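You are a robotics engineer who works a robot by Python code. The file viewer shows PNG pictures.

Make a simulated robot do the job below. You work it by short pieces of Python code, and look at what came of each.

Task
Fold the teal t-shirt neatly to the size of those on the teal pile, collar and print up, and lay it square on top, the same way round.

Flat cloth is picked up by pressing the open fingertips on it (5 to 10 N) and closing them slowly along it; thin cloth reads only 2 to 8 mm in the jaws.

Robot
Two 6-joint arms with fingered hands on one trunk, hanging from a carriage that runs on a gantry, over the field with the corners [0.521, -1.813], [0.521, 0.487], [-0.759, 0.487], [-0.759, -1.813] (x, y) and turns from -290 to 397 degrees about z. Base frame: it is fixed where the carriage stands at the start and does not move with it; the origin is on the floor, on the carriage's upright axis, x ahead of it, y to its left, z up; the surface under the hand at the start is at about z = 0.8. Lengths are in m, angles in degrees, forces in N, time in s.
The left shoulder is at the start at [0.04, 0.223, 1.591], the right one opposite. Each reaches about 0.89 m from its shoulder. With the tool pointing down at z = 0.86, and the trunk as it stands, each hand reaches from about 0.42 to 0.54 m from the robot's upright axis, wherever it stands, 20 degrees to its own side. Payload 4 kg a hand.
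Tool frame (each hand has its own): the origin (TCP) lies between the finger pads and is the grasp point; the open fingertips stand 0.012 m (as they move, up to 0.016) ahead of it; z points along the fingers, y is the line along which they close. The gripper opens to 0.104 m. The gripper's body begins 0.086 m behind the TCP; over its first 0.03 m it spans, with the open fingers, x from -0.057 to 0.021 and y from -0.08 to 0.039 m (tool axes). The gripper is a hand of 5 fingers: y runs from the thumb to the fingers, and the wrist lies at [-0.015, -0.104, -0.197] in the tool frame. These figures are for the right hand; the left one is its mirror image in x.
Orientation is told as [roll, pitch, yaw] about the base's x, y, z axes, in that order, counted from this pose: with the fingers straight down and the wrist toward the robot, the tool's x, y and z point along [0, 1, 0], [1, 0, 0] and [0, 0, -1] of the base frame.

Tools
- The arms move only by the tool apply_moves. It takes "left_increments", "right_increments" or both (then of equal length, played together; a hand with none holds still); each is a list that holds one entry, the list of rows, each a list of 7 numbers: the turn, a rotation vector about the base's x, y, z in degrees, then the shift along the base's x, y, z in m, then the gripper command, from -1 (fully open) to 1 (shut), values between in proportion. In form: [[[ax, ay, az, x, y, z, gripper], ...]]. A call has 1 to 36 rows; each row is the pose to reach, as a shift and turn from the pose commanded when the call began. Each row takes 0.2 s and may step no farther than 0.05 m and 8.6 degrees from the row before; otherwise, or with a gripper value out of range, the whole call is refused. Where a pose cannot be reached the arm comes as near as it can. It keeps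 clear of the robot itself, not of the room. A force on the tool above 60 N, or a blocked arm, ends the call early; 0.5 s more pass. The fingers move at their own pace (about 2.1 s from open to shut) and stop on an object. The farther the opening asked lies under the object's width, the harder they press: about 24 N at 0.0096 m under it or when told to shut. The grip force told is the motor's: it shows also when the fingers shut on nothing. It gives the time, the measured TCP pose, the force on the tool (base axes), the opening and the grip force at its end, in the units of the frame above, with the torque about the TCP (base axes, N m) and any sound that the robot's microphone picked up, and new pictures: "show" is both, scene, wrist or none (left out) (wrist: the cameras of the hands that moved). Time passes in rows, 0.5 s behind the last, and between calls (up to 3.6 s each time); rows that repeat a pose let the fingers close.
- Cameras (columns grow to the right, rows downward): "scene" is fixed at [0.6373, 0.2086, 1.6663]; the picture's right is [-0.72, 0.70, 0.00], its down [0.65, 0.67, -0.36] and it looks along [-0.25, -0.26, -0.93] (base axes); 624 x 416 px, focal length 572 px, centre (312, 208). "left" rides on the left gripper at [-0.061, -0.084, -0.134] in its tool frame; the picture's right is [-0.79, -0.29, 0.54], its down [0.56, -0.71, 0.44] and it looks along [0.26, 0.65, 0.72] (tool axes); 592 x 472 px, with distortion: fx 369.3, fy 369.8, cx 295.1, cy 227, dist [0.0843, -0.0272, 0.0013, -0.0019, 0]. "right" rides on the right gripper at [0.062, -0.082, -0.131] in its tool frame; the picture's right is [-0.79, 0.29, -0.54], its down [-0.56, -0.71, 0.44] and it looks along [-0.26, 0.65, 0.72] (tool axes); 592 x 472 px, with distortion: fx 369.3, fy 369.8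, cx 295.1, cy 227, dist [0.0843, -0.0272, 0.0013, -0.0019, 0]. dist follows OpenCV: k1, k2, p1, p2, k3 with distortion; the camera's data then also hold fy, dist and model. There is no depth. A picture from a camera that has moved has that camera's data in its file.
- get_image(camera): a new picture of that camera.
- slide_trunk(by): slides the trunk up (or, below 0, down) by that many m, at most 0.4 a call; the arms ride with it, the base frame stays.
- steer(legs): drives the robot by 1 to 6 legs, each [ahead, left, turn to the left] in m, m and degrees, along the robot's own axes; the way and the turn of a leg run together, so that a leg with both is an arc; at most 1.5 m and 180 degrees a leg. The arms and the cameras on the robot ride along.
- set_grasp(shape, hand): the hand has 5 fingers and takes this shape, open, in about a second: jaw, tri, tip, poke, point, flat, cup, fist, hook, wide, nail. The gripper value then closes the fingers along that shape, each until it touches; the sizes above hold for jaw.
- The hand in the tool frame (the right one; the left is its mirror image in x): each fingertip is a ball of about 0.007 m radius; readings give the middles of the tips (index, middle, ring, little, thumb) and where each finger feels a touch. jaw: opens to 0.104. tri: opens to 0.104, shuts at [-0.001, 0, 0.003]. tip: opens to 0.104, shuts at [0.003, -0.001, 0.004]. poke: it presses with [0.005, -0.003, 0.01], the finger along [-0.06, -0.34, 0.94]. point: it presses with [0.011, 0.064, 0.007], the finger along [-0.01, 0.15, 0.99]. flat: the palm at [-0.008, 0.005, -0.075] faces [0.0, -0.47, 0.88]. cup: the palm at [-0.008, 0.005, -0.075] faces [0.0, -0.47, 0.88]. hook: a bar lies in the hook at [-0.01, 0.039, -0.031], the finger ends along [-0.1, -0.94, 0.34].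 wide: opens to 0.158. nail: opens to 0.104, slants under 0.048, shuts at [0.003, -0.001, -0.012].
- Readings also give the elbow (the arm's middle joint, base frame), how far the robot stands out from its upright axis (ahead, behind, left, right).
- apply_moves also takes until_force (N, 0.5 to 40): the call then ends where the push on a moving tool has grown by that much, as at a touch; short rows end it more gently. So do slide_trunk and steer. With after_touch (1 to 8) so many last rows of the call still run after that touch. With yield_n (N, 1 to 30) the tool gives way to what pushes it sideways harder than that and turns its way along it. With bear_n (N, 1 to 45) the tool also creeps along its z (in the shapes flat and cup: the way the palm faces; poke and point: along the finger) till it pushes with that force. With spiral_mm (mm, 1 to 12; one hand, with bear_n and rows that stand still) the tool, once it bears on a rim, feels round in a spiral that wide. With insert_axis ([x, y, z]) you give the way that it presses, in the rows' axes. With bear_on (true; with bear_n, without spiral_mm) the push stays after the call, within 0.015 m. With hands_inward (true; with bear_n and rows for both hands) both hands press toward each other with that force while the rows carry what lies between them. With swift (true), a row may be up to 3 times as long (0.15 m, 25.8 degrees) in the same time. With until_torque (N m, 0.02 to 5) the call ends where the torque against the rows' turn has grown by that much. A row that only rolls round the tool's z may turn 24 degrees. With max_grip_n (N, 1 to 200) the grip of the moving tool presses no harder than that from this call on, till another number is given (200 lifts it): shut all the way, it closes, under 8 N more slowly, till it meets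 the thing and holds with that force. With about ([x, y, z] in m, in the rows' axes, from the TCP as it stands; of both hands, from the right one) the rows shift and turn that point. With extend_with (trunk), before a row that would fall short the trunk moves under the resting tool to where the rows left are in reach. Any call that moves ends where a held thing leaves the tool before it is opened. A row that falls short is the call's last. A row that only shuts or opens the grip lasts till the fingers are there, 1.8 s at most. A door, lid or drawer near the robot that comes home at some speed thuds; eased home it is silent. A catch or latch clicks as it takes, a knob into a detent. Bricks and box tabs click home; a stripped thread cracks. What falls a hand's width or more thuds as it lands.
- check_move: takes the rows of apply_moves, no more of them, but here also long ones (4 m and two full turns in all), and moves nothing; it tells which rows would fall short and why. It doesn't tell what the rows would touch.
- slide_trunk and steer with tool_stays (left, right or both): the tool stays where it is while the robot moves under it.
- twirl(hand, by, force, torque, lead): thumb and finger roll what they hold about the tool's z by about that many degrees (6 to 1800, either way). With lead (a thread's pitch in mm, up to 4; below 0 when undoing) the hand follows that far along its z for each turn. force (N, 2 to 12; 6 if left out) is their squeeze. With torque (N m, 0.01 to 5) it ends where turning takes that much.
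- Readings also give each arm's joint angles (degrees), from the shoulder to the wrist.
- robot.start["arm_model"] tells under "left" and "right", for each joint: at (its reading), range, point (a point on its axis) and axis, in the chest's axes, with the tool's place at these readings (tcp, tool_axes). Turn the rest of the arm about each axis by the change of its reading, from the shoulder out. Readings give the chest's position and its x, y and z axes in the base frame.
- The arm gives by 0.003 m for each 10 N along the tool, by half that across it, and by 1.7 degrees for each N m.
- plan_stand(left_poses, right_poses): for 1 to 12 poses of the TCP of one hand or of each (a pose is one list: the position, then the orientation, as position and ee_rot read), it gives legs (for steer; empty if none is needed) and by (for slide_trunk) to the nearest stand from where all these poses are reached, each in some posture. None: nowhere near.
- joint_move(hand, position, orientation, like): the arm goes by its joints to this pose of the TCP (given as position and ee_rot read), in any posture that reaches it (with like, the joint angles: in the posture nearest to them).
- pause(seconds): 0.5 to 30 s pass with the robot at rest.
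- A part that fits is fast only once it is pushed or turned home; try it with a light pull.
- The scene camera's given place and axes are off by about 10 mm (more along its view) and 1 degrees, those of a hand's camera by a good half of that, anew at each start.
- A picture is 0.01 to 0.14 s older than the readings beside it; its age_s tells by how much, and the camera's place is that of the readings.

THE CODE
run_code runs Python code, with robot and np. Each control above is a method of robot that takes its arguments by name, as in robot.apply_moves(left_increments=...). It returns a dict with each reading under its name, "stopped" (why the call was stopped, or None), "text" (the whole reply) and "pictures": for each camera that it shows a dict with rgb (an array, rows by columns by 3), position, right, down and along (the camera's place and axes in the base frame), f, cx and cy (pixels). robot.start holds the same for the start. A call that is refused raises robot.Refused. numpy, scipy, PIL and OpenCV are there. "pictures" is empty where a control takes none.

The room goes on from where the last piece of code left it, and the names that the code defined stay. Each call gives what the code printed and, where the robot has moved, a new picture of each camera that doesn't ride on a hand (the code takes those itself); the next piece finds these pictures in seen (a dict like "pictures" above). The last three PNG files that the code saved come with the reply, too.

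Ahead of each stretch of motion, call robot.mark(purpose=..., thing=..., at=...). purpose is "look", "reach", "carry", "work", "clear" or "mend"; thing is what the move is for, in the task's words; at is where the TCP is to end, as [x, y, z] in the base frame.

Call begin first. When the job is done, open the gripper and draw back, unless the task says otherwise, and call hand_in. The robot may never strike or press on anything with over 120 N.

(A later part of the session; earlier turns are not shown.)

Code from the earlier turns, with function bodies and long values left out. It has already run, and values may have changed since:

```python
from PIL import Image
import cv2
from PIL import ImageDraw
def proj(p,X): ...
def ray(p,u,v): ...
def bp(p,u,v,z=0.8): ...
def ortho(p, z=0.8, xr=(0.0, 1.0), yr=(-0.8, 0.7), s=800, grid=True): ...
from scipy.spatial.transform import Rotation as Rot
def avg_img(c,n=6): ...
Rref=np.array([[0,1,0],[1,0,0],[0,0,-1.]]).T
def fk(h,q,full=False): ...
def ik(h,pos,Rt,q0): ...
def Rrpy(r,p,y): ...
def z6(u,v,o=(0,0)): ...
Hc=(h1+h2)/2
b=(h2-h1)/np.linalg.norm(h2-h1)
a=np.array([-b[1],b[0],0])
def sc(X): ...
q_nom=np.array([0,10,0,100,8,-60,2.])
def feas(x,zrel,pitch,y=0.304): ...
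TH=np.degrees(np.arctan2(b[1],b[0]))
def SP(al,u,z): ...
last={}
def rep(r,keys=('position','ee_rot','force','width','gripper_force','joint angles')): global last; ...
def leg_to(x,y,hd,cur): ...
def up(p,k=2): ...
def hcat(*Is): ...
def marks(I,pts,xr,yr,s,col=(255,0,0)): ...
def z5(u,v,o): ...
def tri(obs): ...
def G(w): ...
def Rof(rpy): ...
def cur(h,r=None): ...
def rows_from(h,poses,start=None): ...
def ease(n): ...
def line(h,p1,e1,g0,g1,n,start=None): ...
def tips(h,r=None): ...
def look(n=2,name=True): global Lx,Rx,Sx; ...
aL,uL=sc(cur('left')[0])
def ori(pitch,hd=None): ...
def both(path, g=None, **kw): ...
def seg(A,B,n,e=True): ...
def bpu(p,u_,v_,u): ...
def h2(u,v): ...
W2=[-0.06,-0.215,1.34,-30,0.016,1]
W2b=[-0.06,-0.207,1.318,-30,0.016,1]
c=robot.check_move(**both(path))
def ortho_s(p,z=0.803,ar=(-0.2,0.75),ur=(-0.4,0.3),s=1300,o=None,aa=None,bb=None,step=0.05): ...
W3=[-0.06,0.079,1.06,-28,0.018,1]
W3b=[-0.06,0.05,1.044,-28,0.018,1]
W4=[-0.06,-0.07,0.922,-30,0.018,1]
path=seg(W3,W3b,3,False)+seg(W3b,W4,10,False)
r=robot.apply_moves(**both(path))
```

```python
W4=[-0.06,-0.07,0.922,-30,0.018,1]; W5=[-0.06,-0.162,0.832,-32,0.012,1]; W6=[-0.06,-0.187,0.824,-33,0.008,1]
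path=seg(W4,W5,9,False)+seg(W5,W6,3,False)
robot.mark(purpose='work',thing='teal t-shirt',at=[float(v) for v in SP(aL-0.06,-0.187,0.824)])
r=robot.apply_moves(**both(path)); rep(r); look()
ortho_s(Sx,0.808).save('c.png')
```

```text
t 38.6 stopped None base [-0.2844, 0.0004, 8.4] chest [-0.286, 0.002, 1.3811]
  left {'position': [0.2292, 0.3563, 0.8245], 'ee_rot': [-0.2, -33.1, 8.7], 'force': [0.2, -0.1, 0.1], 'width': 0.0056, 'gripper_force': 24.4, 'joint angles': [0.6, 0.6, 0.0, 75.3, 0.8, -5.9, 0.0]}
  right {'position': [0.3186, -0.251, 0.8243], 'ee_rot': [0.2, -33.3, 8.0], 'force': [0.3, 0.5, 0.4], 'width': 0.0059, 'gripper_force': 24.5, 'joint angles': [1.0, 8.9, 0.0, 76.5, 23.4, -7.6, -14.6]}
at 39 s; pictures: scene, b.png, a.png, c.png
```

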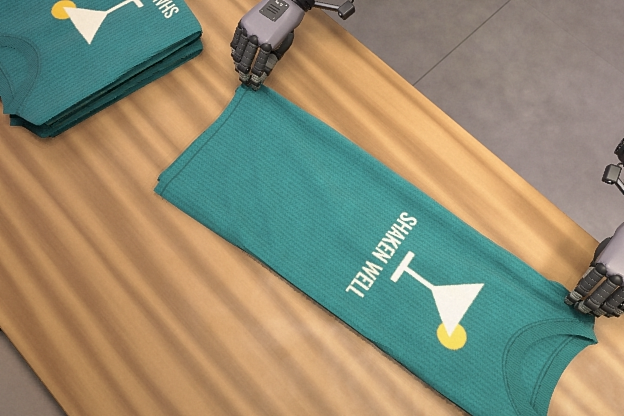

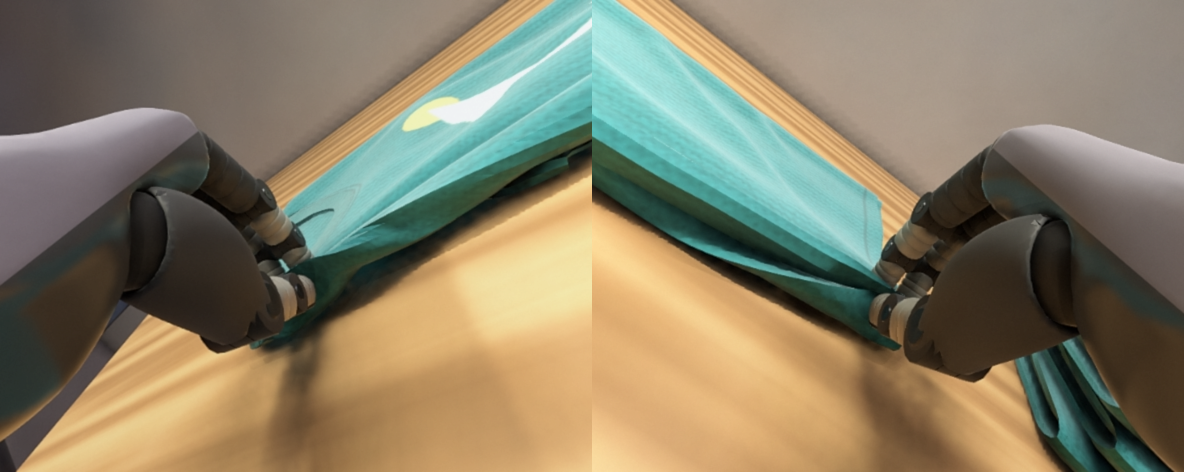

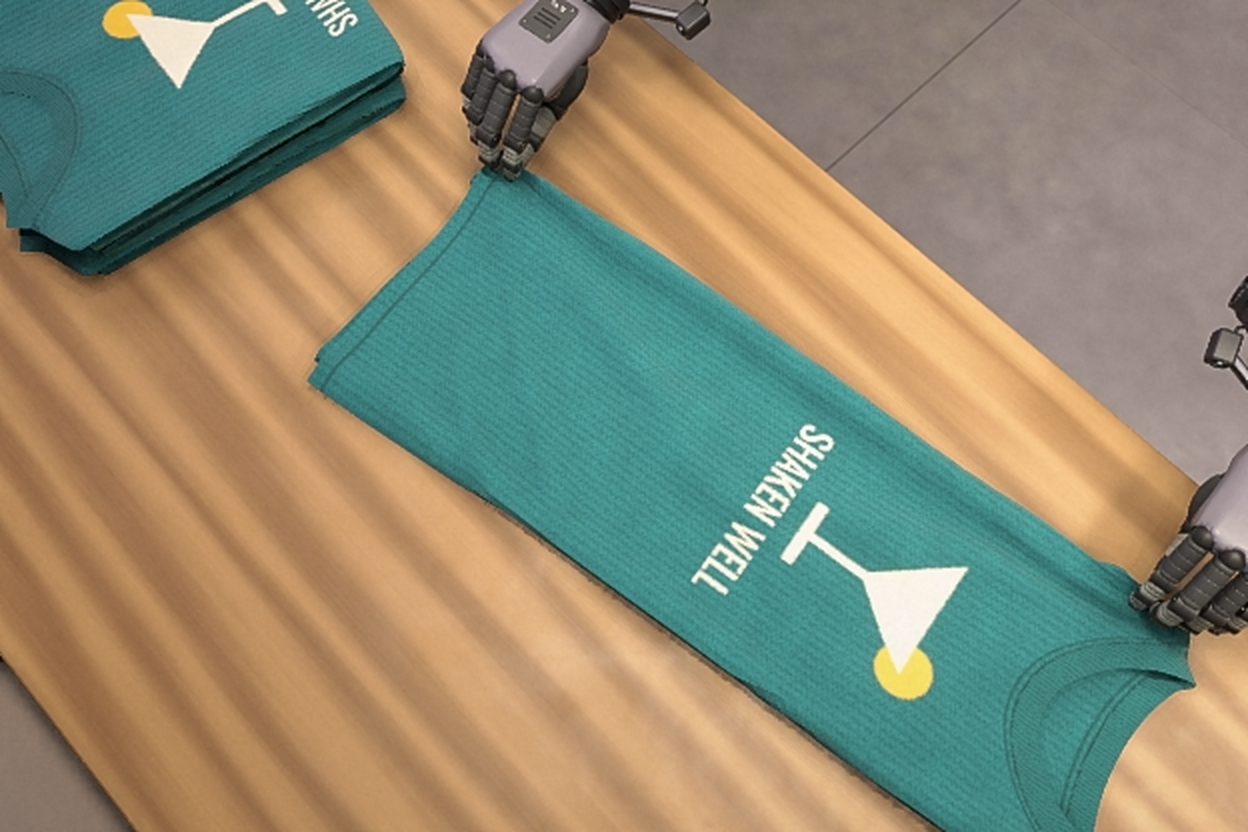

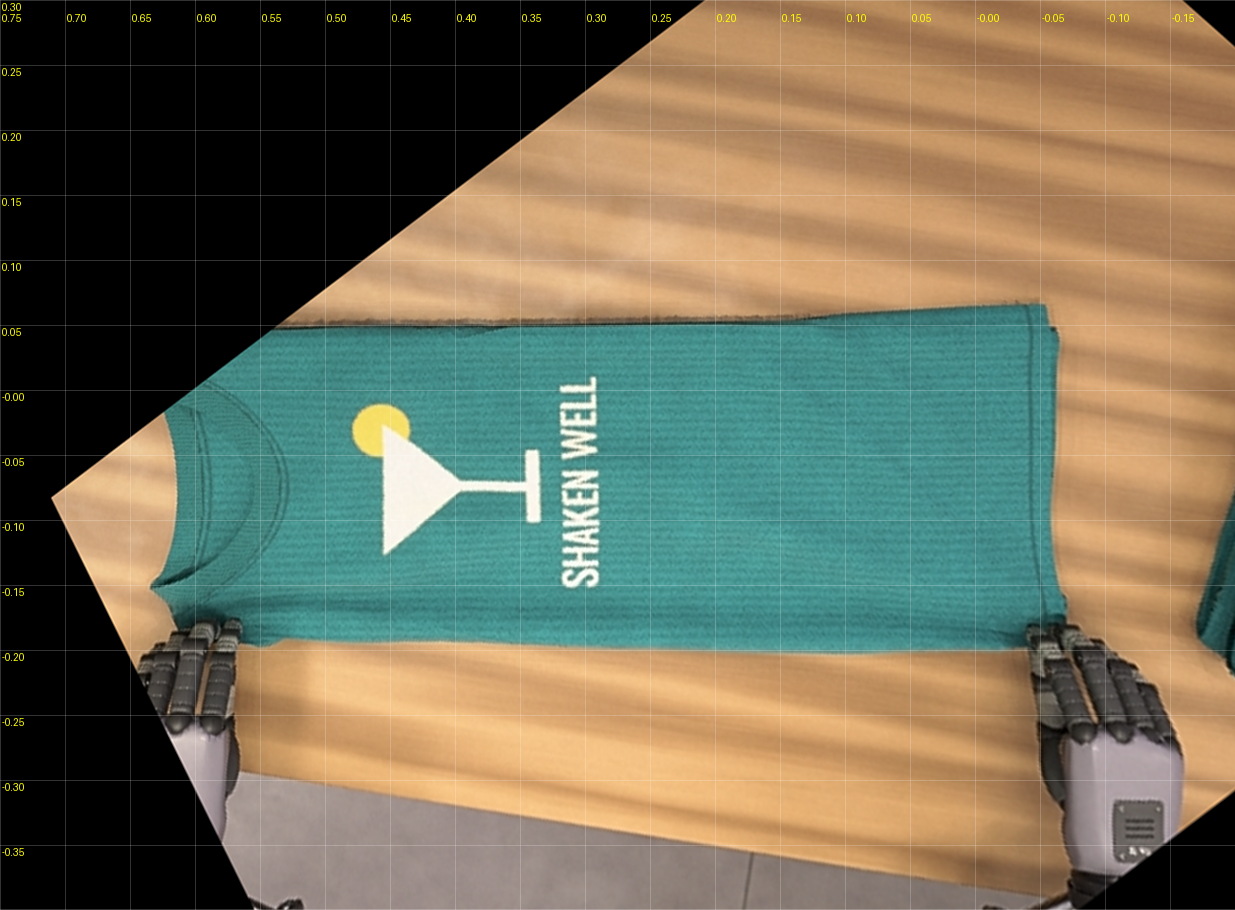

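```python
g4=G(0.04)
W6=[-0.06,-0.187,0.8245,-33,0.008,1]; W7=[-0.06,-0.189,0.827,-33,0.008,g4]; W8=[-0.06,-0.235,0.848,-30,0.008,G(0.05)]; W9=[-0.06,-0.25,0.90,-20,0.008,G(0.062)]
path=seg(W6,W7,5,False)+seg(W7,W8,4,False)+seg(W8,W9,3,False)
robot.mark(purpose='clear',thing='teal t-shirt',at=[float(v) for v in SP(aL-0.06,-0.25,0.90)])
r=robot.apply_moves(**both(path)); rep(r); look()
ortho_s(Sx,0.808).save('c.png')
```

```text
t 43.3 stopped None base [-0.2844, 0.0004, 8.4] chest [-0.2861, 0.002, 1.381]
  left {'position': [0.1655, 0.347, 0.9], 'ee_rot': [0.0, -20.2, 8.3], 'force': [0.0, 0.3, 0.3], 'width': 0.0616, 'gripper_force': 0.0, 'joint angles': [-8.3, 1.1, 0.0, 106.2, 0.8, -40.7, 0.4]}
  right {'position': [0.2562, -0.261, 0.8999], 'ee_rot': [0.1, -19.8, 8.4], 'force': [-0.1, -0.2, -0.2], 'width': 0.0609, 'gripper_force': 0.1, 'joint angles': [-8.6, 13.5, 0.0, 104.4, 9.1, -38.8, 5.2]}
at 43 s; pictures: scene, b.png, a.png, c.png
```

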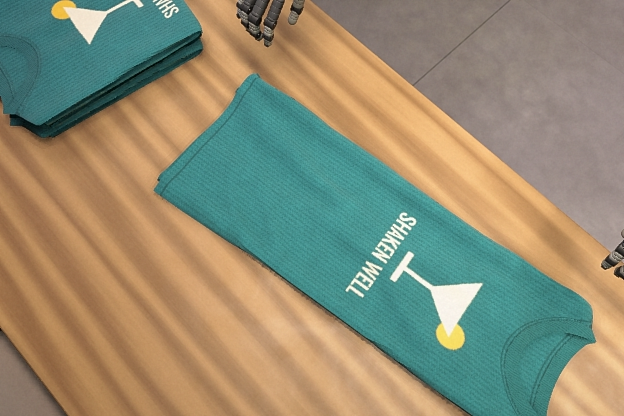

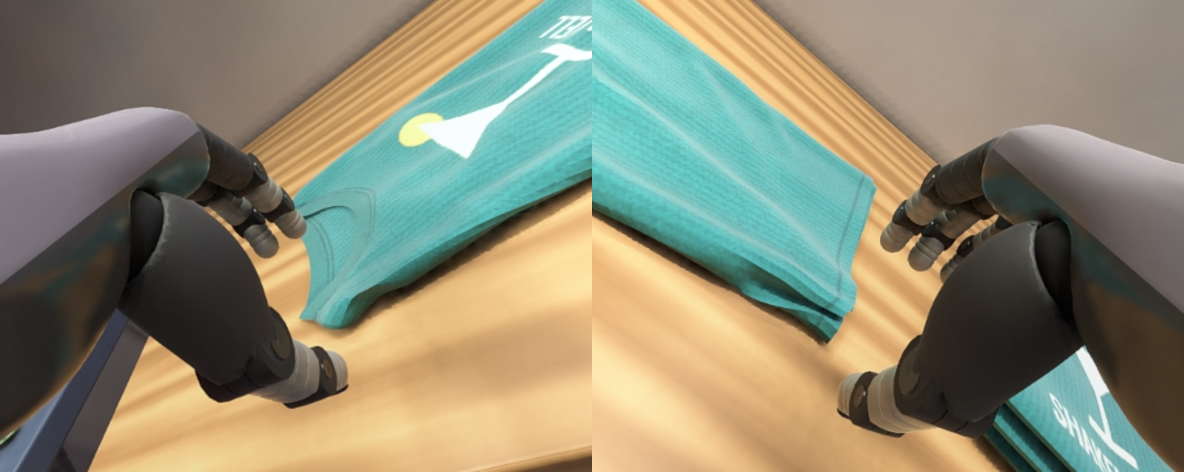

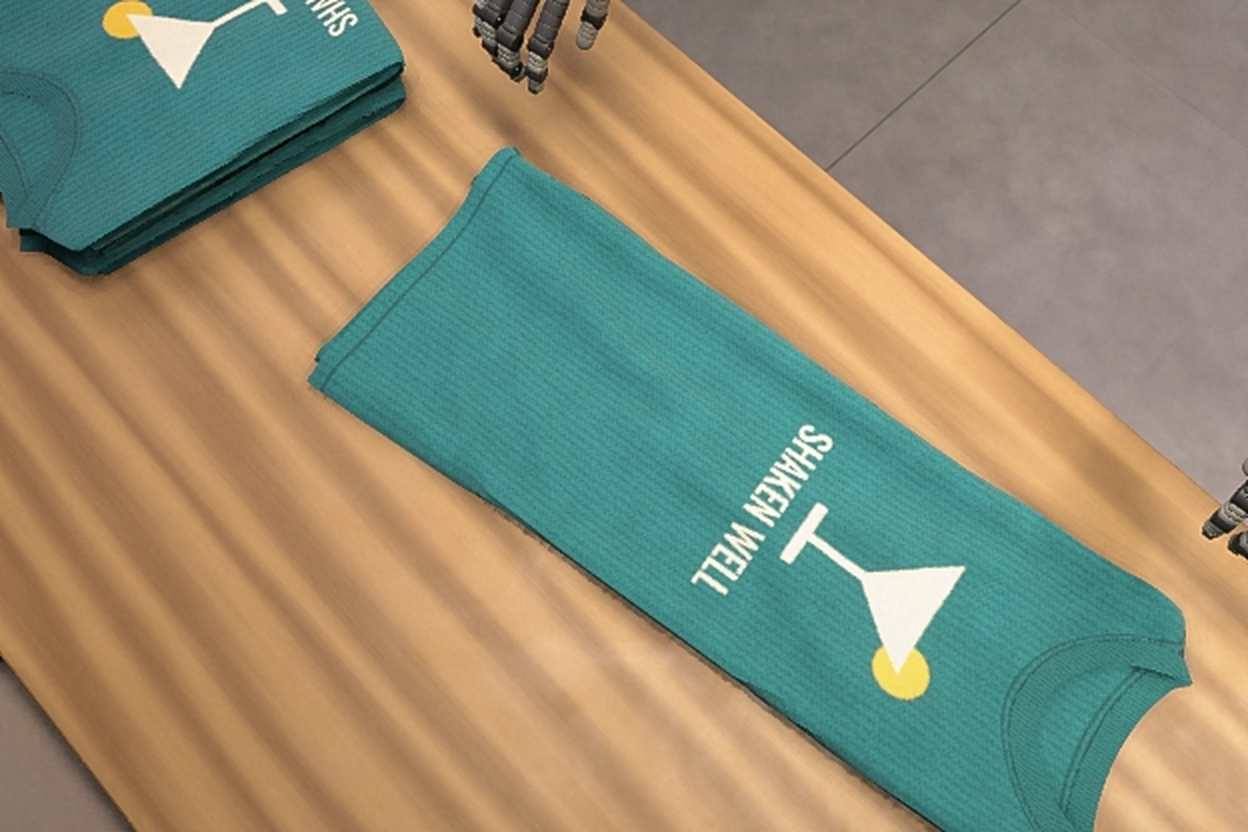

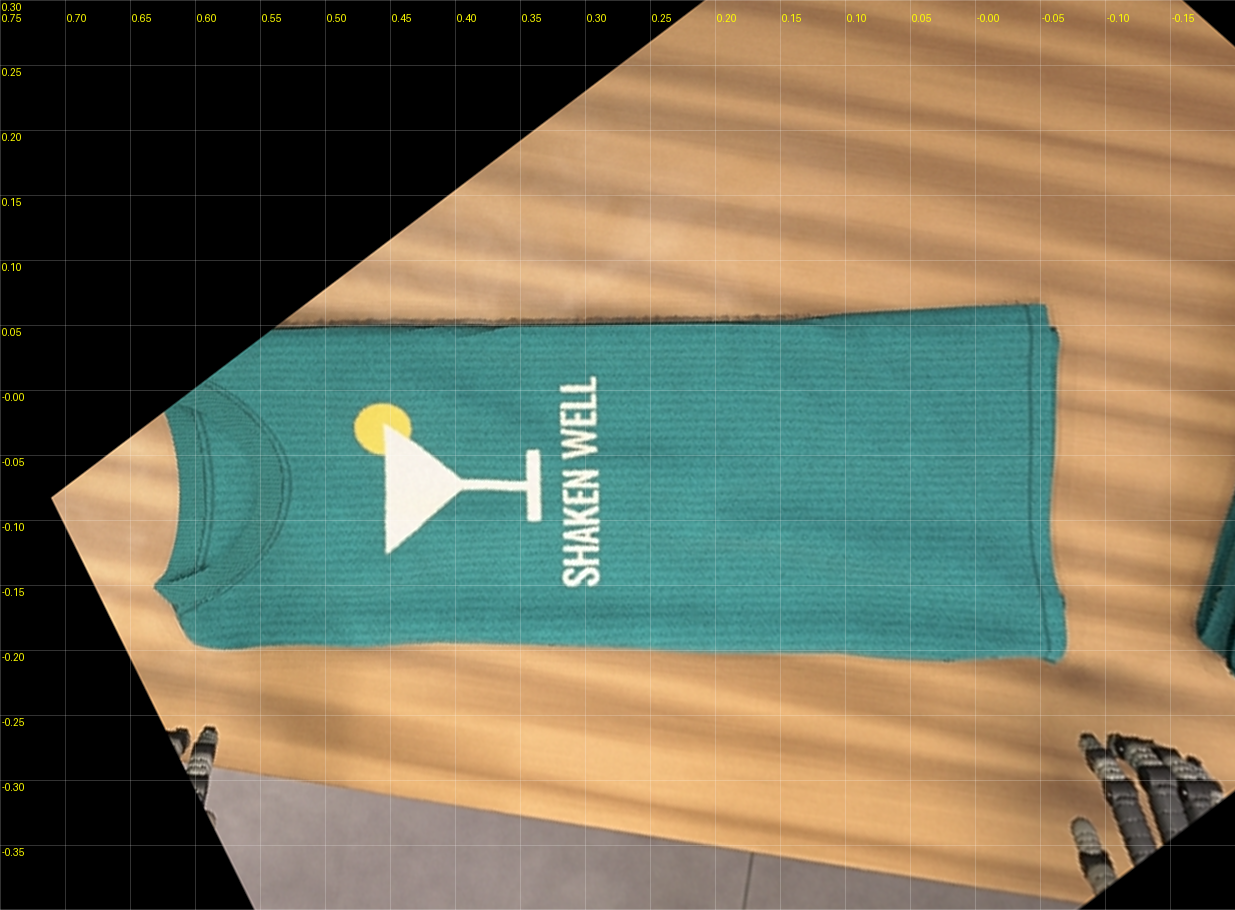

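```python
Sstrip=Sx; Rstrip=Rx; Lstrip=Lx
for zc in (1.50,1.45,1.40):
    print('zc',zc)
    for nm,x,z,pt in (('pinch',0.52,0.812,0),('top',0.70,1.25,-15),('top',0.76,1.25,-15),('mid',0.55,1.04,-22),('end',0.36,0.885,-25),('end',0.42,0.885,-25),('end',0.42,0.885,-30),('out',0.36,0.91,-25)):
        q,e=ik('left',np.array([x,0.10,z-zc]),Rrpy(0,pt,0),q_nom)
        print('  ',nm,x,pt,q.round(0),round(e,3), 'elbow',(fk('left',q,True)[2][3]+[0,0,zc]).round(2))
```

```text
zc 1.5
   pinch 0.52 0 [ 16. -15.   0.  37. -44. -21.  36.] 0.0 elbow [0.16 0.13 1.19]
   top 0.7 -15 [ 40. -23.   0.  80. -24. -69.   4.] 0.013 elbow [0.27 0.09 1.28]
   top 0.76 -15 [ 50. -19.   0.  61. -22. -61.  10.] 0.0 elbow [0.31 0.11 1.32]
   mid 0.55 -22 [  1. -23.   0.  97.  -7. -40. -13.] 0.155 elbow [0.08 0.09 1.18]
   end 0.36 -25 [-27. -23.   0.  94.  28.  -5. -51.] 0.052 elbow [-0.08  0.09  1.2 ]
   end 0.42 -25 [-17. -22.   0.  81. -14.  -3.  -7.] 0.065 elbow [-0.02  0.1   1.18]
   end 0.42 -30 [-18. -22.   0.  83.  17.   2. -38.] 0.025 elbow [-0.03  0.09  1.19]
   out 0.36 -25 [-29. -23.   0. 101.  35.  -9. -57.] 0.097 elbow [-0.09  0.09  1.21]
zc 1.45
   pinch 0.52 0 [ 10. -18.   0.  57. -31. -33.  18.] 0.0 elbow [0.13 0.12 1.13]
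   top 0.7 -15 [ 45. -23.   0.  81. -22. -76.   3.] 0.029 elbow [0.29 0.09 1.25]
   top 0.76 -15 [ 54. -19.   0.  63. -21. -67.   9.] 0.0 elbow [0.32 0.11 1.29]
   mid 0.55 -22 [  3. -23.   0. 105.  -2. -51. -16.] 0.223 elbow [0.09 0.09 1.14]
   end 0.36 -25 [-31. -23.   0. 106.  38. -14. -59.] 0.143 elbow [-0.1   0.09  1.16]
   end 0.42 -25 [-21. -23.   0.  98.  14. -15. -36.] 0.126 elbow [-0.04  0.09  1.14]
   end 0.42 -30 [-22. -23.   0.  98.  29.  -8. -51.] 0.087 elbow [-0.05  0.09  1.14]
   out 0.36 -25 [-33. -23.   0. 111.  40. -18. -59.] 0.189 elbow [-0.1   0.09  1.17]
zc 1.4
   pinch 0.52 0 [  7. -21.   0.  71. -27. -43.  10.] 0.0 elbow [0.11 0.1  1.09]
   top 0.7 -15 [ 51. -23.   0.  82. -22. -82.   3.] 0.033 elbow [0.3  0.09 1.22]
   top 0.76 -15 [ 59. -20.   0.  64. -20. -72.   9.] 0.0 elbow [0.33 0.11 1.26]
   mid 0.55 -22 [  6. -23.   0. 112.  -0. -62. -16.] 0.278 elbow [0.1  0.09 1.09]
   end 0.36 -25 [-34. -23.   0. 116.  39. -23. -58.] 0.233 elbow [-0.11  0.09  1.12]
   end 0.42 -25 [-23. -23.   0. 109.  21. -26. -40.] 0.212 elbow [-0.05  0.09  1.1 ]
   end 0.42 -30 [-25. -23.   0. 109.  34. -18. -54.] 0.177 elbow [-0.07  0.09  1.1 ]
   out 0.36 -25 [-35. -23.   0. 121.  39. -28. -56.] 0.276 elbow [-0.11  0.09  1.12]
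at 43 s; pictures: none, as the robot has not moved
```

```python
for zc,yw,xe in ((1.52,-8,0.44),(1.50,-10,0.44),(1.48,-12,0.42),(1.46,-14,0.42)):
    print('zc',zc,'yaw',yw)
    q=q_nom.copy()
    for nm,x,z,pt in (('hover',0.48,0.95,0),('pinch',0.48,0.812,0),('lift',0.62,1.03,-8),('top',xe+0.34,1.25,-15),('mid',xe+0.17,1.05,-20),('m2',xe+0.08,0.96,-23),('end',xe,0.885,-26),('out',xe-0.05,0.91,-24)):
        q,e=ik('left',np.array([x,0.099,z-zc]),Rrpy(0,pt,yw),q_nom)
        print('  ',nm,round(x,2),pt,q.round(0),round(e,3), 'elbow',(fk('left',q,True)[2][3]+[0,0,zc]).round(2))
```

```text
zc 1.52 yaw -8
   hover 0.48 0 [  0. -23.   0.  85. -18. -49.  -8.] 0.001 elbow [0.07 0.09 1.2 ]
   pinch 0.48 0 [ 10. -15.   0.  44. -28. -19.  13.] 0.0 elbow [0.13 0.13 1.2 ]
   lift 0.62 -8 [ 20. -19.   0.  73. -16. -48.  -3.] 0.0 elbow [0.18 0.11 1.22]
   top 0.78 -15 [ 53. -16.   0.  54. -11. -56.   2.] 0.0 elbow [0.32 0.13 1.35]
   mid 0.61 -20 [ 12. -21.   0.  82. -13. -38.  -9.] 0.0 elbow [0.14 0.1  1.21]
   m2 0.52 -23 [ -3. -21.   0.  83.  -8. -21. -15.] 0.0 elbow [0.05 0.1  1.2 ]
   end 0.44 -26 [-12. -18.   0.  80.  19.  -7. -40.] 0.0 elbow [0.   0.12 1.19]
   out 0.39 -24 [-22. -22.   0.  93.  17. -13. -42.] 0.0 elbow [-0.05  0.09  1.21]
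zc 1.5 yaw -10
   hover 0.48 0 [  0. -23.   0.  90. -14. -54. -13.] 0.026 elbow [0.07 0.09 1.18]
   pinch 0.48 0 [  7. -16.   0.  54. -19. -26.   1.] 0.0 elbow [0.11 0.13 1.18]
   lift 0.62 -8 [ 20. -19.   0.  76. -14. -52.  -7.] 0.0 elbow [0.18 0.11 1.21]
   top 0.78 -15 [ 55. -15.   0.  55.  -9. -59.  -1.] 0.0 elbow [0.33 0.13 1.33]
   mid 0.61 -20 [ 12. -21.   0.  86. -10. -42. -13.] 0.0 elbow [0.14 0.1  1.19]
   m2 0.52 -23 [ -4. -21.   0.  88.  -3. -26. -22.] 0.0 elbow [0.05 0.1  1.18]
   end 0.44 -26 [-14. -19.   0.  86.  20. -12. -43.] 0.0 elbow [-0.01  0.11  1.18]
   out 0.39 -24 [-23. -23.   0.  98.  18. -18. -45.] 0.0 elbow [-0.06  0.09  1.2 ]
zc 1.48 yaw -12
   hover 0.48 0 [  1. -23.   0.  94. -11. -59. -17.] 0.046 elbow [0.07 0.09 1.16]
   pinch 0.48 0 [  6. -17.   0.  61. -14. -31.  -6.] 0.0 elbow [0.1  0.12 1.15]
   lift 0.62 -8 [ 21. -20.   0.  80. -11. -57. -10.] 0.0 elbow [0.18 0.11 1.19]
   top 0.76 -15 [ 52. -16.   0.  65.  -7. -66.  -4.] 0.0 elbow [0.32 0.13 1.3 ]
   mid 0.59 -20 [  9. -23.   0.  94.  -8. -48. -18.] 0.0 elbow [0.12 0.09 1.17]
   m2 0.5 -23 [ -8. -23.   0.  97.   2. -32. -28.] 0.0 elbow [0.03 0.09 1.16]
   end 0.42 -26 [-18. -19.   0.  94.  24. -18. -48.] 0.0 elbow [-0.03  0.11  1.16]
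   out 0.37 -24 [-27. -23.   0. 106.  24. -24. -51.] 0.013 elbow [-0.08  0.09  1.18]
zc 1.46 yaw -14
   hover 0.48 0 [  1. -23.   0.  98.  -9. -64. -20.] 0.062 elbow [0.08 0.09 1.14]
   pinch 0.48 0 [  4. -17.   0.  68. -11. -36. -12.] 0.0 elbow [0.09 0.12 1.13]
   lift 0.62 -8 [ 21. -20.   0.  83. -10. -61. -13.] 0.0 elbow [0.19 0.11 1.17]
   top 0.76 -15 [ 54. -16.   0.  65.  -5. -68.  -6.] 0.0 elbow [0.33 0.13 1.29]
   mid 0.59 -20 [ 10. -23.   0.  97.  -6. -53. -21.] 0.0 elbow [0.13 0.09 1.15]
   m2 0.5 -23 [ -8. -23.   0. 101.   4. -37. -31.] 0.002 elbow [0.03 0.09 1.14]
   end 0.42 -26 [-19. -20.   0.  99.  24. -23. -48.] 0.0 elbow [-0.04  0.11  1.14]
   out 0.37 -24 [-28. -23.   0. 110.  25. -29. -53.] 0.026 elbow [-0.08  0.09  1.17]
at 43 s; pictures: none, as the robot has not moved
```

```python
HD2=TH+90; a_f=0.275; uLp=-0.172; uRp=0.025; um=(uLp+uRp)/2
qL=SP(a_f,uLp,0.815); qR=SP(a_f,uRp,0.815)
robot.mark(purpose='reach',thing='teal t-shirt',at=[float(v) for v in qL])
r=robot.slide_trunk(by=0.13); rep(r)
def relp(x,y,z,base=None):
    bx,by,hd=base or last['robot x, y, heading']; c,s=np.cos(np.radians(hd)),np.sin(np.radians(hd))
    return np.array([bx+c*x-s*y,by+s*x+c*y,z])
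hd=last['robot x, y, heading'][2]; g2=G(0.062)
mv=dict(left_increments=rows_from('left',line('left',relp(0.49,0.135,1.0),[0,0,hd-6],g2,g2,7)),
        right_increments=rows_from('right',line('right',relp(0.49,-0.135,1.0),[0,0,hd+6],g2,g2,7)))
c=robot.check_move(**mv); print(c['text'])
if c['text'].startswith('every row'):
    r=robot.apply_moves(**mv); rep(r)
    st2=SP(a_f-0.485,um,0); lg=leg_to(st2[0],st2[1],HD2,last['robot x, y, heading']); print(st2,lg)
    r=robot.steer(legs=[lg]); rep(r); print(r['stands out']); look()
```

```text
t 45.4 stopped None base [-0.2844, 0.0004, 8.4] chest [-0.2861, 0.002, 1.5111]
  left {'position': [0.1655, 0.347, 1.0289], 'ee_rot': [0.0, -20.2, 8.3], 'force': [0.3, 0.0, -0.2], 'width': 0.0619, 'gripper_force': 0.1, 'joint angles': [-8.3, 1.1, 0.0, 106.0, 0.8, -40.5, 0.3]}
  right {'position': [0.2563, -0.261, 1.0292], 'ee_rot': [0.1, -19.8, 8.5], 'force': [0.0, -0.2, 0.0], 'width': 0.0612, 'gripper_force': 0.0, 'joint angles': [-8.6, 13.5, 0.0, 104.2, 9.3, -38.5, 5.1]}
left hand would fall short: row 4, 5, 6, 7 (row 4: the arm would meet the robot's body; short by 0.012 m and 2.0 degrees; no clear posture reaches the last pose from here; it does with the tool turned by [15.0, 1.0, 0.0] degrees about the base axes; with extend_with the robot looks for a place from which the rows are in reach)
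right hand would fall short: row 5, 6, 7 (row 5: the arm would meet the robot's body; short by 0.014 m and 1.0 degrees; no clear posture reaches the last pose from here; it does with the tool turned by [13.0, -8.0, 0.0] degrees about the base axes; with extend_with the robot looks for a place from which the rows are in reach)
left fingertips at the last pose, as now bent (base frame): [[0.219, 0.198, 0.997], [0.218, 0.217, 0.997], [0.217, 0.236, 1.0], [0.216, 0.258, 1.013], [0.141, 0.204, 0.998]]
right fingertips at the last pose, as now bent (base frame): [[0.254, -0.044, 0.997], [0.259, -0.062, 0.997], [0.264, -0.08, 1.001], [0.27, -0.102, 1.013], [0.182, -0.071, 0.998]]
at 45 s; pictures: scene
```

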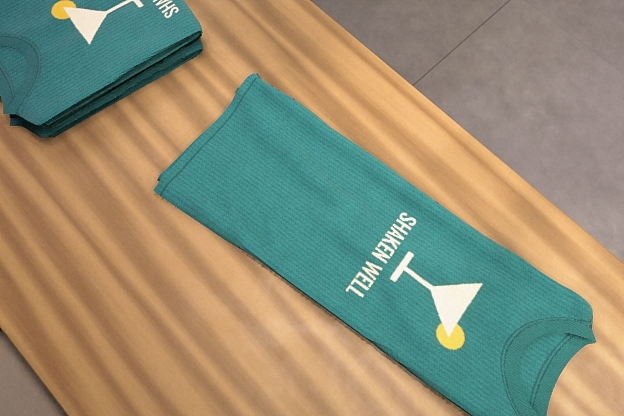

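```python
def Rrel(roll,pitch,yaw,sg,hd):  # roll>0: wrist outward, yaw>0: inward
    return Rot.from_euler('z',hd,degrees=True)*Rot.from_euler('xyz',[-sg*roll,pitch,-sg*yaw],degrees=True)
def test(seq,both_=True):
    hd=last['robot x, y, heading'][2]; zc=last['chest position'][2]; kw={}
    for h,sg in (('left',1),('right',-1)):
        kw[h+'_increments']=rows_from(h,[(relp(x,sg*y,zc+zr),Rrel(ro,pt,yw,sg,hd),g2) for x,y,zr,ro,pt,yw in seq])
    return robot.check_move(**kw)['text']
# sanity: wrist side
R_=Rrel(15,0,0,1,0).as_matrix()@Rref; print('left wrist offset',R_@np.array([0.015,-0.104,-0.197]))
import time
t0=time.time()
for ro,yw in ((0,0),(0,8),(10,8),(15,10)):
    print('roll',ro,'yaw',yw)
    for pt,zr in ((0,-0.58),(0,-0.66),(-25,-0.55),(-25,-0.65),(-20,-0.45),(-15,-0.3)):
        s=''
        for x in np.arange(0.40,0.85,0.05):
            q,e=ik('left',np.array([x,0.099,zr]),Rrel(ro,pt,yw,1,0).as_matrix()@Rref,q_nom)
            if e>0.005: s+=' %.2f:--'%x; continue
            t=test([(x,0.099,zr,ro,pt,yw)]).split('\n')[0]
            s+=' %.2f:%s(%d,%d)'%(x,'OK' if t.startswith('every') else 'no',q[0],q[1])
        print('  ',pt,zr,s)
print(time.time()-t0)
```

```text
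left wrist offset [-0.104  0.065  0.186]
roll 0 yaw 0
   0 -0.58  0.40:-- 0.45:-- 0.50:no(3,-22) 0.55:no(12,-20) 0.60:no(22,-17) 0.65:no(36,-15) 0.70:-- 0.75:-- 0.80:--
   0 -0.66  0.40:no(-9,-21) 0.45:no(0,-19) 0.50:no(8,-17) 0.55:no(19,-15) 0.60:-- 0.65:-- 0.70:-- 0.75:-- 0.80:--
   -25 -0.55  0.40:-- 0.45:-- 0.50:no(-7,-22) 0.55:no(0,-19) 0.60:no(9,-16) 0.65:no(20,-11) 0.70:no(34,-6) 0.75:-- 0.80:--
   -25 -0.65  0.40:-- 0.45:-- 0.50:-- 0.55:no(7,-6) 0.60:no(19,-7) 0.65:-- 0.70:-- 0.75:-- 0.80:--
   -20 -0.45  0.40:-- 0.45:-- 0.50:-- 0.55:-- 0.60:-- 0.65:no(18,-21) 0.70:no(28,-18) 0.75:no(40,-15) 0.80:--
   -15 -0.3  0.40:-- 0.45:-- 0.50:-- 0.55:-- 0.60:-- 0.65:-- 0.70:no(36,-22) 0.75:no(45,-19) 0.80:no(57,-16)
roll 0 yaw 8
   0 -0.58  0.40:-- 0.45:-- 0.50:no(3,-21) 0.55:no(12,-18) 0.60:no(23,-16) 0.65:no(36,-14) 0.70:-- 0.75:-- 0.80:--
   0 -0.66  0.40:no(-9,-20) 0.45:no(0,-18) 0.50:no(8,-17) 0.55:no(19,-15) 0.60:-- 0.65:-- 0.70:-- 0.75:-- 0.80:--
   -25 -0.55  0.40:-- 0.45:-- 0.50:no(-7,-22) 0.55:no(0,-19) 0.60:no(9,-17) 0.65:no(20,-14) 0.70:-- 0.75:-- 0.80:--
   -25 -0.65  0.40:no(-17,-17) 0.45:no(-9,-17) 0.50:-- 0.55:-- 0.60:-- 0.65:-- 0.70:-- 0.75:-- 0.80:--
   -20 -0.45  0.40:-- 0.45:-- 0.50:-- 0.55:-- 0.60:no(10,-22) 0.65:no(18,-19) 0.70:no(28,-16) 0.75:no(40,-14) 0.80:--
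   -15 -0.3  0.40:-- 0.45:-- 0.50:-- 0.55:-- 0.60:-- 0.65:-- 0.70:no(36,-20) 0.75:no(45,-17) 0.80:OK(57,-14)
roll 10 yaw 8
   0 -0.58  0.40:no(-12,-21) 0.45:no(-3,-19) 0.50:no(4,-16) 0.55:no(13,-14) 0.60:no(23,-13) 0.65:OK(37,-11) 0.70:-- 0.75:-- 0.80:--
   0 -0.66  0.40:no(-8,-16) 0.45:no(0,-15) 0.50:no(8,-13) 0.55:no(19,-12) 0.60:-- 0.65:-- 0.70:-- 0.75:-- 0.80:--
   -25 -0.55  0.40:no(-23,-19) 0.45:no(-15,-18) 0.50:no(-6,-16) 0.55:no(1,-14) 0.60:no(10,-13) 0.65:OK(20,-11) 0.70:OK(33,-9) 0.75:-- 0.80:--
   -25 -0.65  0.40:no(-16,-11) 0.45:no(-8,-11) 0.50:OK(0,-10) 0.55:OK(9,-9) 0.60:OK(21,-6) 0.65:-- 0.70:-- 0.75:-- 0.80:--
   -20 -0.45  0.40:-- 0.45:-- 0.50:-- 0.55:no(2,-20) 0.60:no(10,-17) 0.65:no(19,-14) 0.70:OK(29,-12) 0.75:OK(41,-10) 0.80:--
   -15 -0.3  0.40:-- 0.45:-- 0.50:-- 0.55:-- 0.60:no(21,-22) 0.65:no(29,-18) 0.70:no(36,-15) 0.75:OK(45,-13) 0.80:OK(57,-11)
roll 15 yaw 10
   0 -0.58  0.40:no(-11,-17) 0.45:no(-3,-15) 0.50:no(5,-13) 0.55:no(14,-12) 0.60:OK(24,-10) 0.65:OK(39,-9) 0.70:-- 0.75:-- 0.80:--
   0 -0.66  0.40:no(-7,-13) 0.45:no(0,-12) 0.50:OK(9,-11) 0.55:OK(20,-9) 0.60:-- 0.65:-- 0.70:-- 0.75:-- 0.80:--
   -25 -0.55  0.40:no(-21,-14) 0.45:no(-13,-13) 0.50:no(-5,-12) 0.55:OK(2,-10) 0.60:OK(11,-9) 0.65:OK(21,-8) 0.70:OK(36,-6) 0.75:-- 0.80:--
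   -25 -0.65  0.40:OK(-15,-7) 0.45:OK(-7,-7) 0.50:OK(1,-6) 0.55:OK(10,-5) 0.60:OK(24,-3) 0.65:-- 0.70:-- 0.75:-- 0.80:--
   -20 -0.45  0.40:-- 0.45:no(-12,-21) 0.50:no(-4,-18) 0.55:no(3,-15) 0.60:no(11,-13) 0.65:OK(20,-11) 0.70:OK(30,-9) 0.75:OK(42,-8) 0.80:--
   -15 -0.3  0.40:-- 0.45:-- 0.50:-- 0.55:no(15,-22) 0.60:no(22,-18) 0.65:no(29,-15) 0.70:OK(37,-12) 0.75:OK(46,-10) 0.80:OK(58,-8)
43.44238781929016
at 45 s; pictures: scene
```

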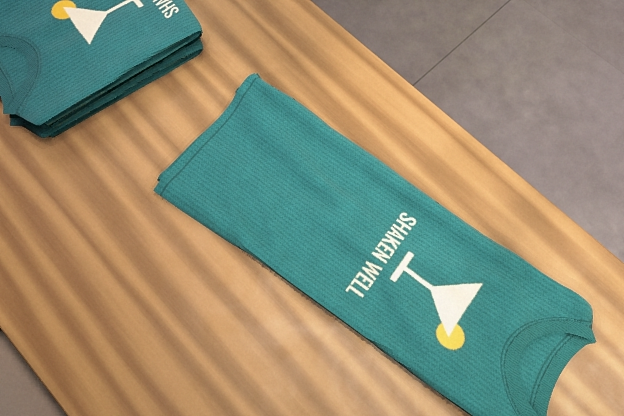

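```python
zc=last['chest position'][2]
tp=np.array(last['left_fingertips']); print(tp)
for ro,pt,yw in ((10,0,13),(10,-2,13),(8,-1.5,15)):
    R_=Rrel(ro,pt,yw,1,0).as_matrix()@Rref; print(ro,pt,yw,'tip heights',(tp@R_.T)[:,2].round(4))
Y=0.106
seq=[(0.53,0.17,0.98-zc,8,-2,10),(0.52,Y,0.86-zc,10,-2,13),(0.52,Y,0.812-zc,10,-2,13),(0.55,Y,0.88-zc,13,-4,13),(0.66,Y,1.04-zc,16,-9,12),(0.78,Y,1.25-zc,16,-15,12),(0.81,Y,1.21-zc,16,-16,12),(0.72,Y,1.12-zc,16,-18,12),(0.64,Y,1.04-zc,16,-20,12),(0.55,Y,0.96-zc,16,-24,12),(0.47,Y,0.885-zc,15,-28,11),(0.42,Y+.02,0.91-zc,15,-26,11)]
for x,y,zr,ro,pt,yw in seq:
    q,e=ik('left',np.array([x,y,zr]),Rrel(ro,pt,yw,1,0).as_matrix()@Rref,q_nom); print(x,round(zr+zc,3),q.round(0),round(e,3))
print(test(seq))
```

```text
[[-0.009  0.037  0.004]
 [ 0.01   0.037  0.004]
 [ 0.029  0.038  0.002]
 [ 0.051  0.038 -0.012]
 [ 0.    -0.039  0.003]]
10 0 13 tip heights [-0.002 -0.005 -0.007  0.003 -0.003]
10 -2 13 tip heights [-0.001 -0.004 -0.005  0.004 -0.005]
8 -1.5 15 tip heights [-0.001 -0.004 -0.005  0.006 -0.004]
0.53 0.98 [  8.  -8.   0.  89.   7. -60. -10.] 0.0
0.52 0.86 [ 12. -11.   0.  61.  10. -37. -17.] 0.0
0.52 0.812 [ 18. -10.   0.  43.  16. -25. -22.] 0.0
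0.55 0.88 [ 16. -10.   0.  60.  16. -38. -19.] 0.0
0.66 1.04 [ 29.  -9.   0.  67.  15. -53. -11.] 0.0
0.78 1.25 [ 55.  -8.   0.  55.  16. -61.  -5.] 0.0
0.81 1.21 [ 63.  -7.   0.  32.  22. -45. -12.] 0.0
0.72 1.12 [ 36.  -8.   0.  66.  19. -51. -12.] 0.0
0.64 1.04 [ 19.  -9.   0.  78.  22. -45. -19.] 0.0
0.55 0.96 [  4.  -9.   0.  84.  34. -34. -33.] 0.0
0.47 0.885 [ -6.  -6.   0.  81.  60. -23. -60.] 0.0
0.42 0.91 [-16.  -6.   0.  95.  50. -27. -49.] 0.0
left hand would fall short: row 2 (row 2: the arm would meet the robot's body; short by 0.02 m and 1.0 degrees; another posture of the arm reaches the last pose; with extend_with the robot looks for a place from which the rows are in reach)
left fingertips at the last pose, as now bent (base frame): [[0.147, 0.175, 0.926], [0.15, 0.193, 0.922], [0.152, 0.212, 0.92], [0.15, 0.237, 0.926], [0.079, 0.187, 0.891]]
right fingertips at the last pose, as now bent (base frame): [[0.178, -0.042, 0.926], [0.187, -0.059, 0.922], [0.194, -0.077, 0.921], [0.2, -0.101, 0.926], [0.117, -0.073, 0.891]]
at 45 s; pictures: scene
```

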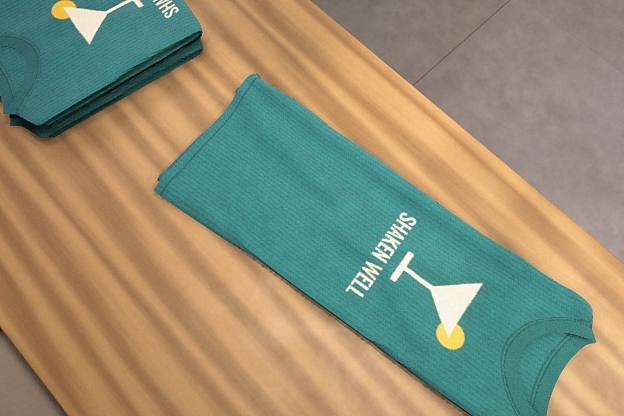

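```python
def lineR(h,p1,R1_,g0,g1,n,start=None):
    return line(h,p1,R1_.as_euler('xyz',degrees=True),g0,g1,n,start)
XP=0.54
print(test([(XP,0.17,0.98-zc,8,-2,12),(XP,0.135,0.90-zc,10,-2,14),(XP,Y,0.85-zc,10,-2,15),(XP,Y,0.81-zc,10,-2,15)]).split('\n')[0])
hd=last['robot x, y, heading'][2]
mv={h+'_increments':rows_from(h,lineR(h,relp(XP,sg*0.17,0.98),Rrel(8,-2,12,sg,hd),g2,g2,7)) for h,sg in (('left',1),('right',-1))}
c=robot.check_move(**mv); print(c['text'].split('\n')[0])
if c['text'].startswith('every row'):
    robot.mark(purpose='reach',thing='teal t-shirt',at=[float(v) for v in qL])
    r=robot.apply_moves(**mv); rep(r)
    st2=SP(a_f-XP,um,0); lg=leg_to(st2[0],st2[1],HD2,last['robot x, y, heading']); print(st2,lg)
    r=robot.steer(legs=[lg]); rep(r); print(r['stands out']); look()
```

```text
every row is in reach
every row is in reach
t 47.3 stopped None base [-0.2844, 0.0004, 8.4] chest [-0.2861, 0.0019, 1.5112]
  left {'position': [0.2246, 0.2476, 0.981], 'ee_rot': [-8.0, -1.8, -3.4], 'force': [-0.1, -0.3, 0.0], 'width': 0.0619, 'gripper_force': 0.0, 'joint angles': [10.0, -7.4, 0.0, 86.9, 8.2, -60.3, -12.0]}
  right {'position': [0.2743, -0.0893, 0.9807], 'ee_rot': [7.8, -2.0, 20.6], 'force': [0.0, -0.2, 0.0], 'width': 0.0612, 'gripper_force': 0.0, 'joint angles': [9.9, -7.0, 0.0, 86.9, 8.8, -60.2, -12.7]}
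[ 0.464 -0.459  0.   ] [0.0856499597302524, -0.9721018296044489, 90.04256094374372]
t 52.5 stopped None base [0.4681, -0.4509, 99.4] chest [0.4668, -0.4495, 1.5112]
  left {'position': [0.2106, 0.056, 0.9809], 'ee_rot': [-7.9, -1.8, 87.8], 'force': [0.0, 0.1, -0.2], 'width': 0.0619, 'gripper_force': 0.0, 'joint angles': [9.9, -7.4, 0.0, 86.9, 8.1, -60.2, -12.0]}
  right {'position': [0.5459, 0.113, 0.9806], 'ee_rot': [7.8, -2.1, 111.7], 'force': [-0.2, -0.1, 0.2], 'width': 0.0612, 'gripper_force': 0.1, 'joint angles': [10.0, -7.0, 0.0, 86.9, 8.8, -60.1, -12.7]}
[0.61, 0.09, 0.28, 0.28]
at 53 s; pictures: scene, b.png, a.png
```

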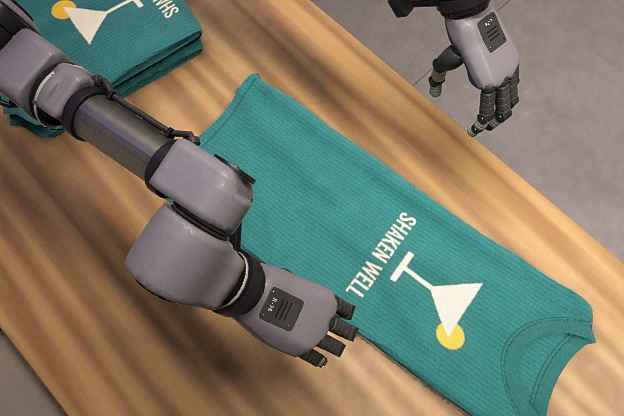

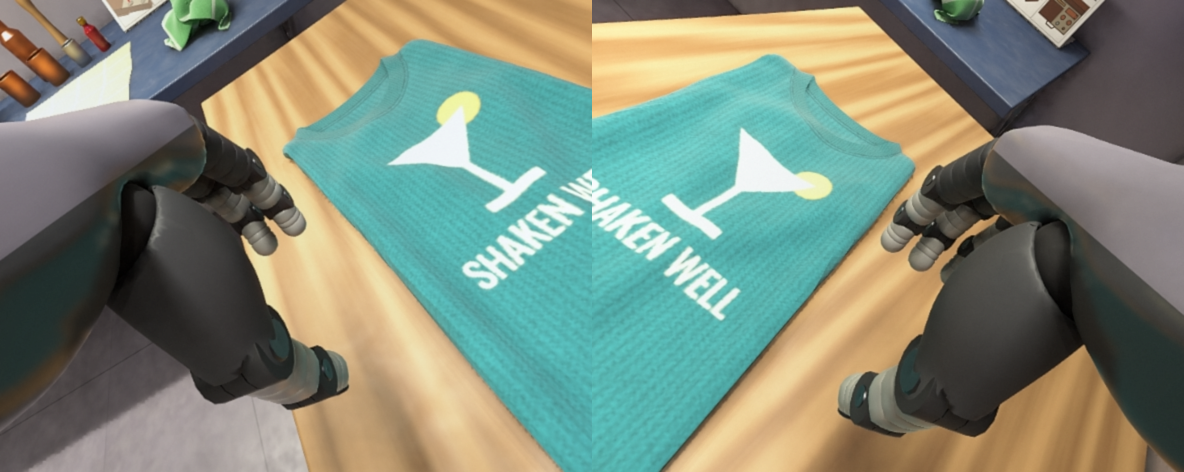

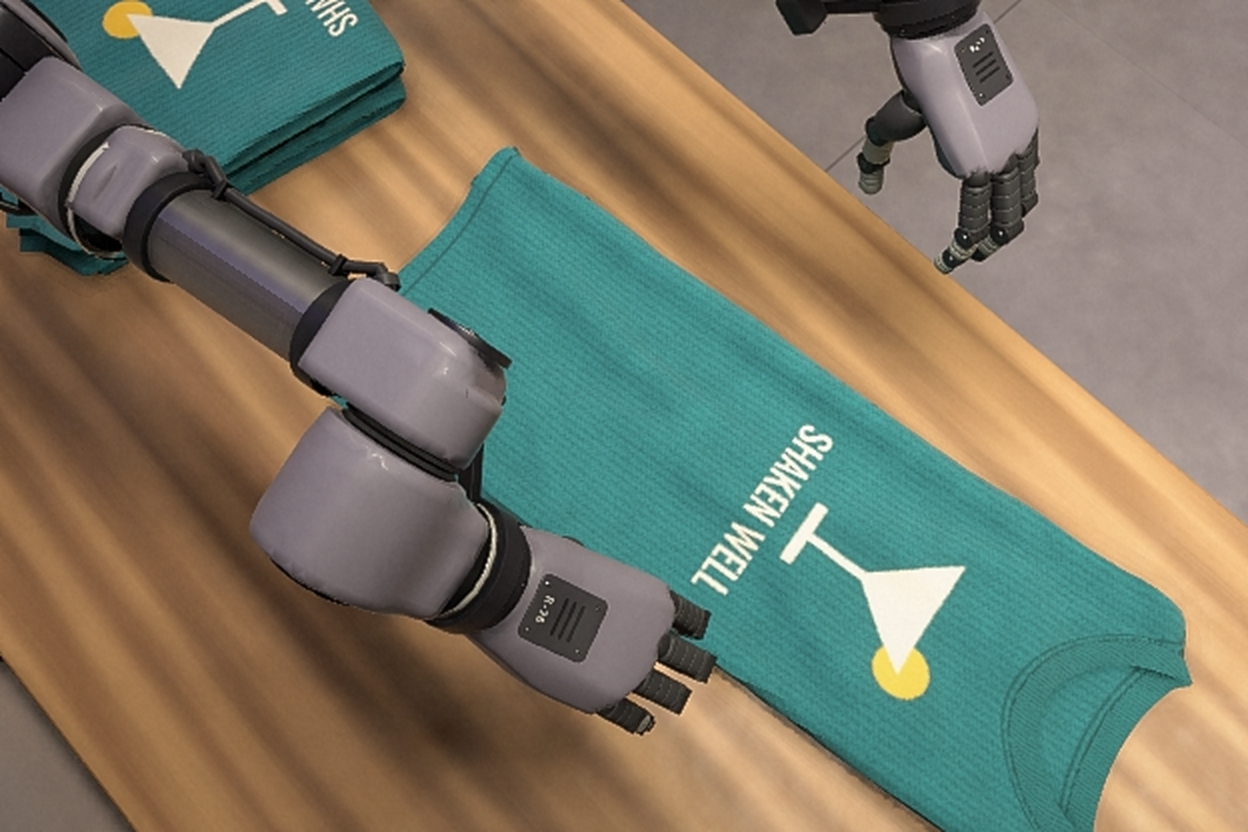

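```python
S3,L3,R3=Sx,Lx,Rx
def vcat(*Is):
    H=sum(i.size[1] for i in Is); W=max(i.size[0] for i in Is); O=Image.new('RGB',(W,H)); y=0
    for i in Is: O.paste(i,(0,y)); y+=i.size[1]
    return O
kw=dict(z=0.808,ar=(0.1,0.7),ur=(-0.25,0.1),s=1500)
vcat(ortho_s(L3,**kw),ortho_s(R3,**kw)).save('a.png')
```

```text
at 53 s; pictures: a.png
```

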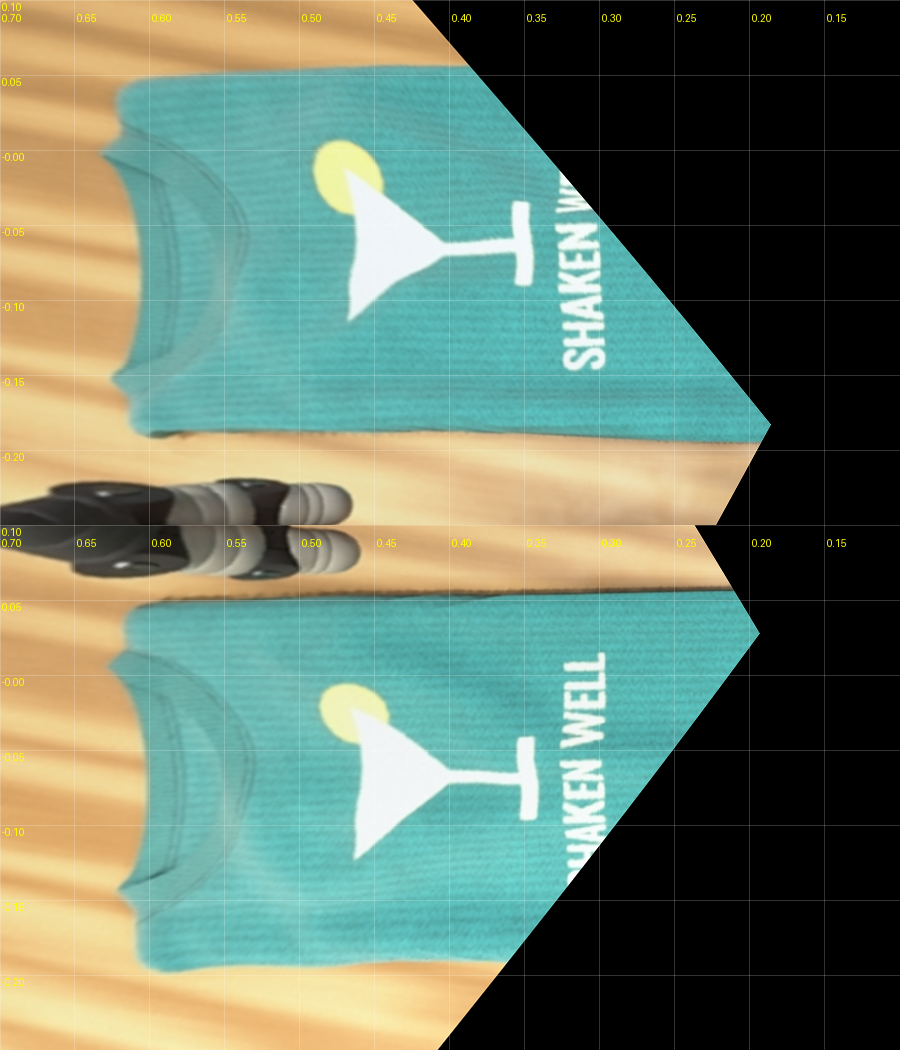

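```python
um=-0.068; HW=0.102; a_f=0.277
def pose2(h,al,hw,z,ro,pt,yw):
    sg=1 if h=='left' else -1
    return SP(al,um-sg*hw,z),Rrel(ro,pt,yw,sg,HD2)
for (roL,ywL) in ((10,15),(11,17),(12,18),(13,19)):
    kw={}
    for h,ro,yw in (('left',roL,ywL),('right',9,13)):
        P1=pose2(h,a_f,HW+0.015,0.87,ro,-2,yw); P2=pose2(h,a_f,HW,0.835,ro,-2,yw); P3=pose2(h,a_f,HW,0.81,ro,-2,yw)
        kw[h+'_increments']=rows_from(h,[(P1[0],P1[1],g2),(P2[0],P2[1],g2),(P3[0],P3[1],g2)])
    print(roL,ywL,[l for l in robot.check_move(**kw)['text'].split('\n') if 'fingertips' not in l])
```

```text
10 15 ['every row is in reach']
11 17 ['every row is in reach']
12 18 ['every row is in reach']
13 19 ['every row is in reach']
at 53 s; pictures: scene
```

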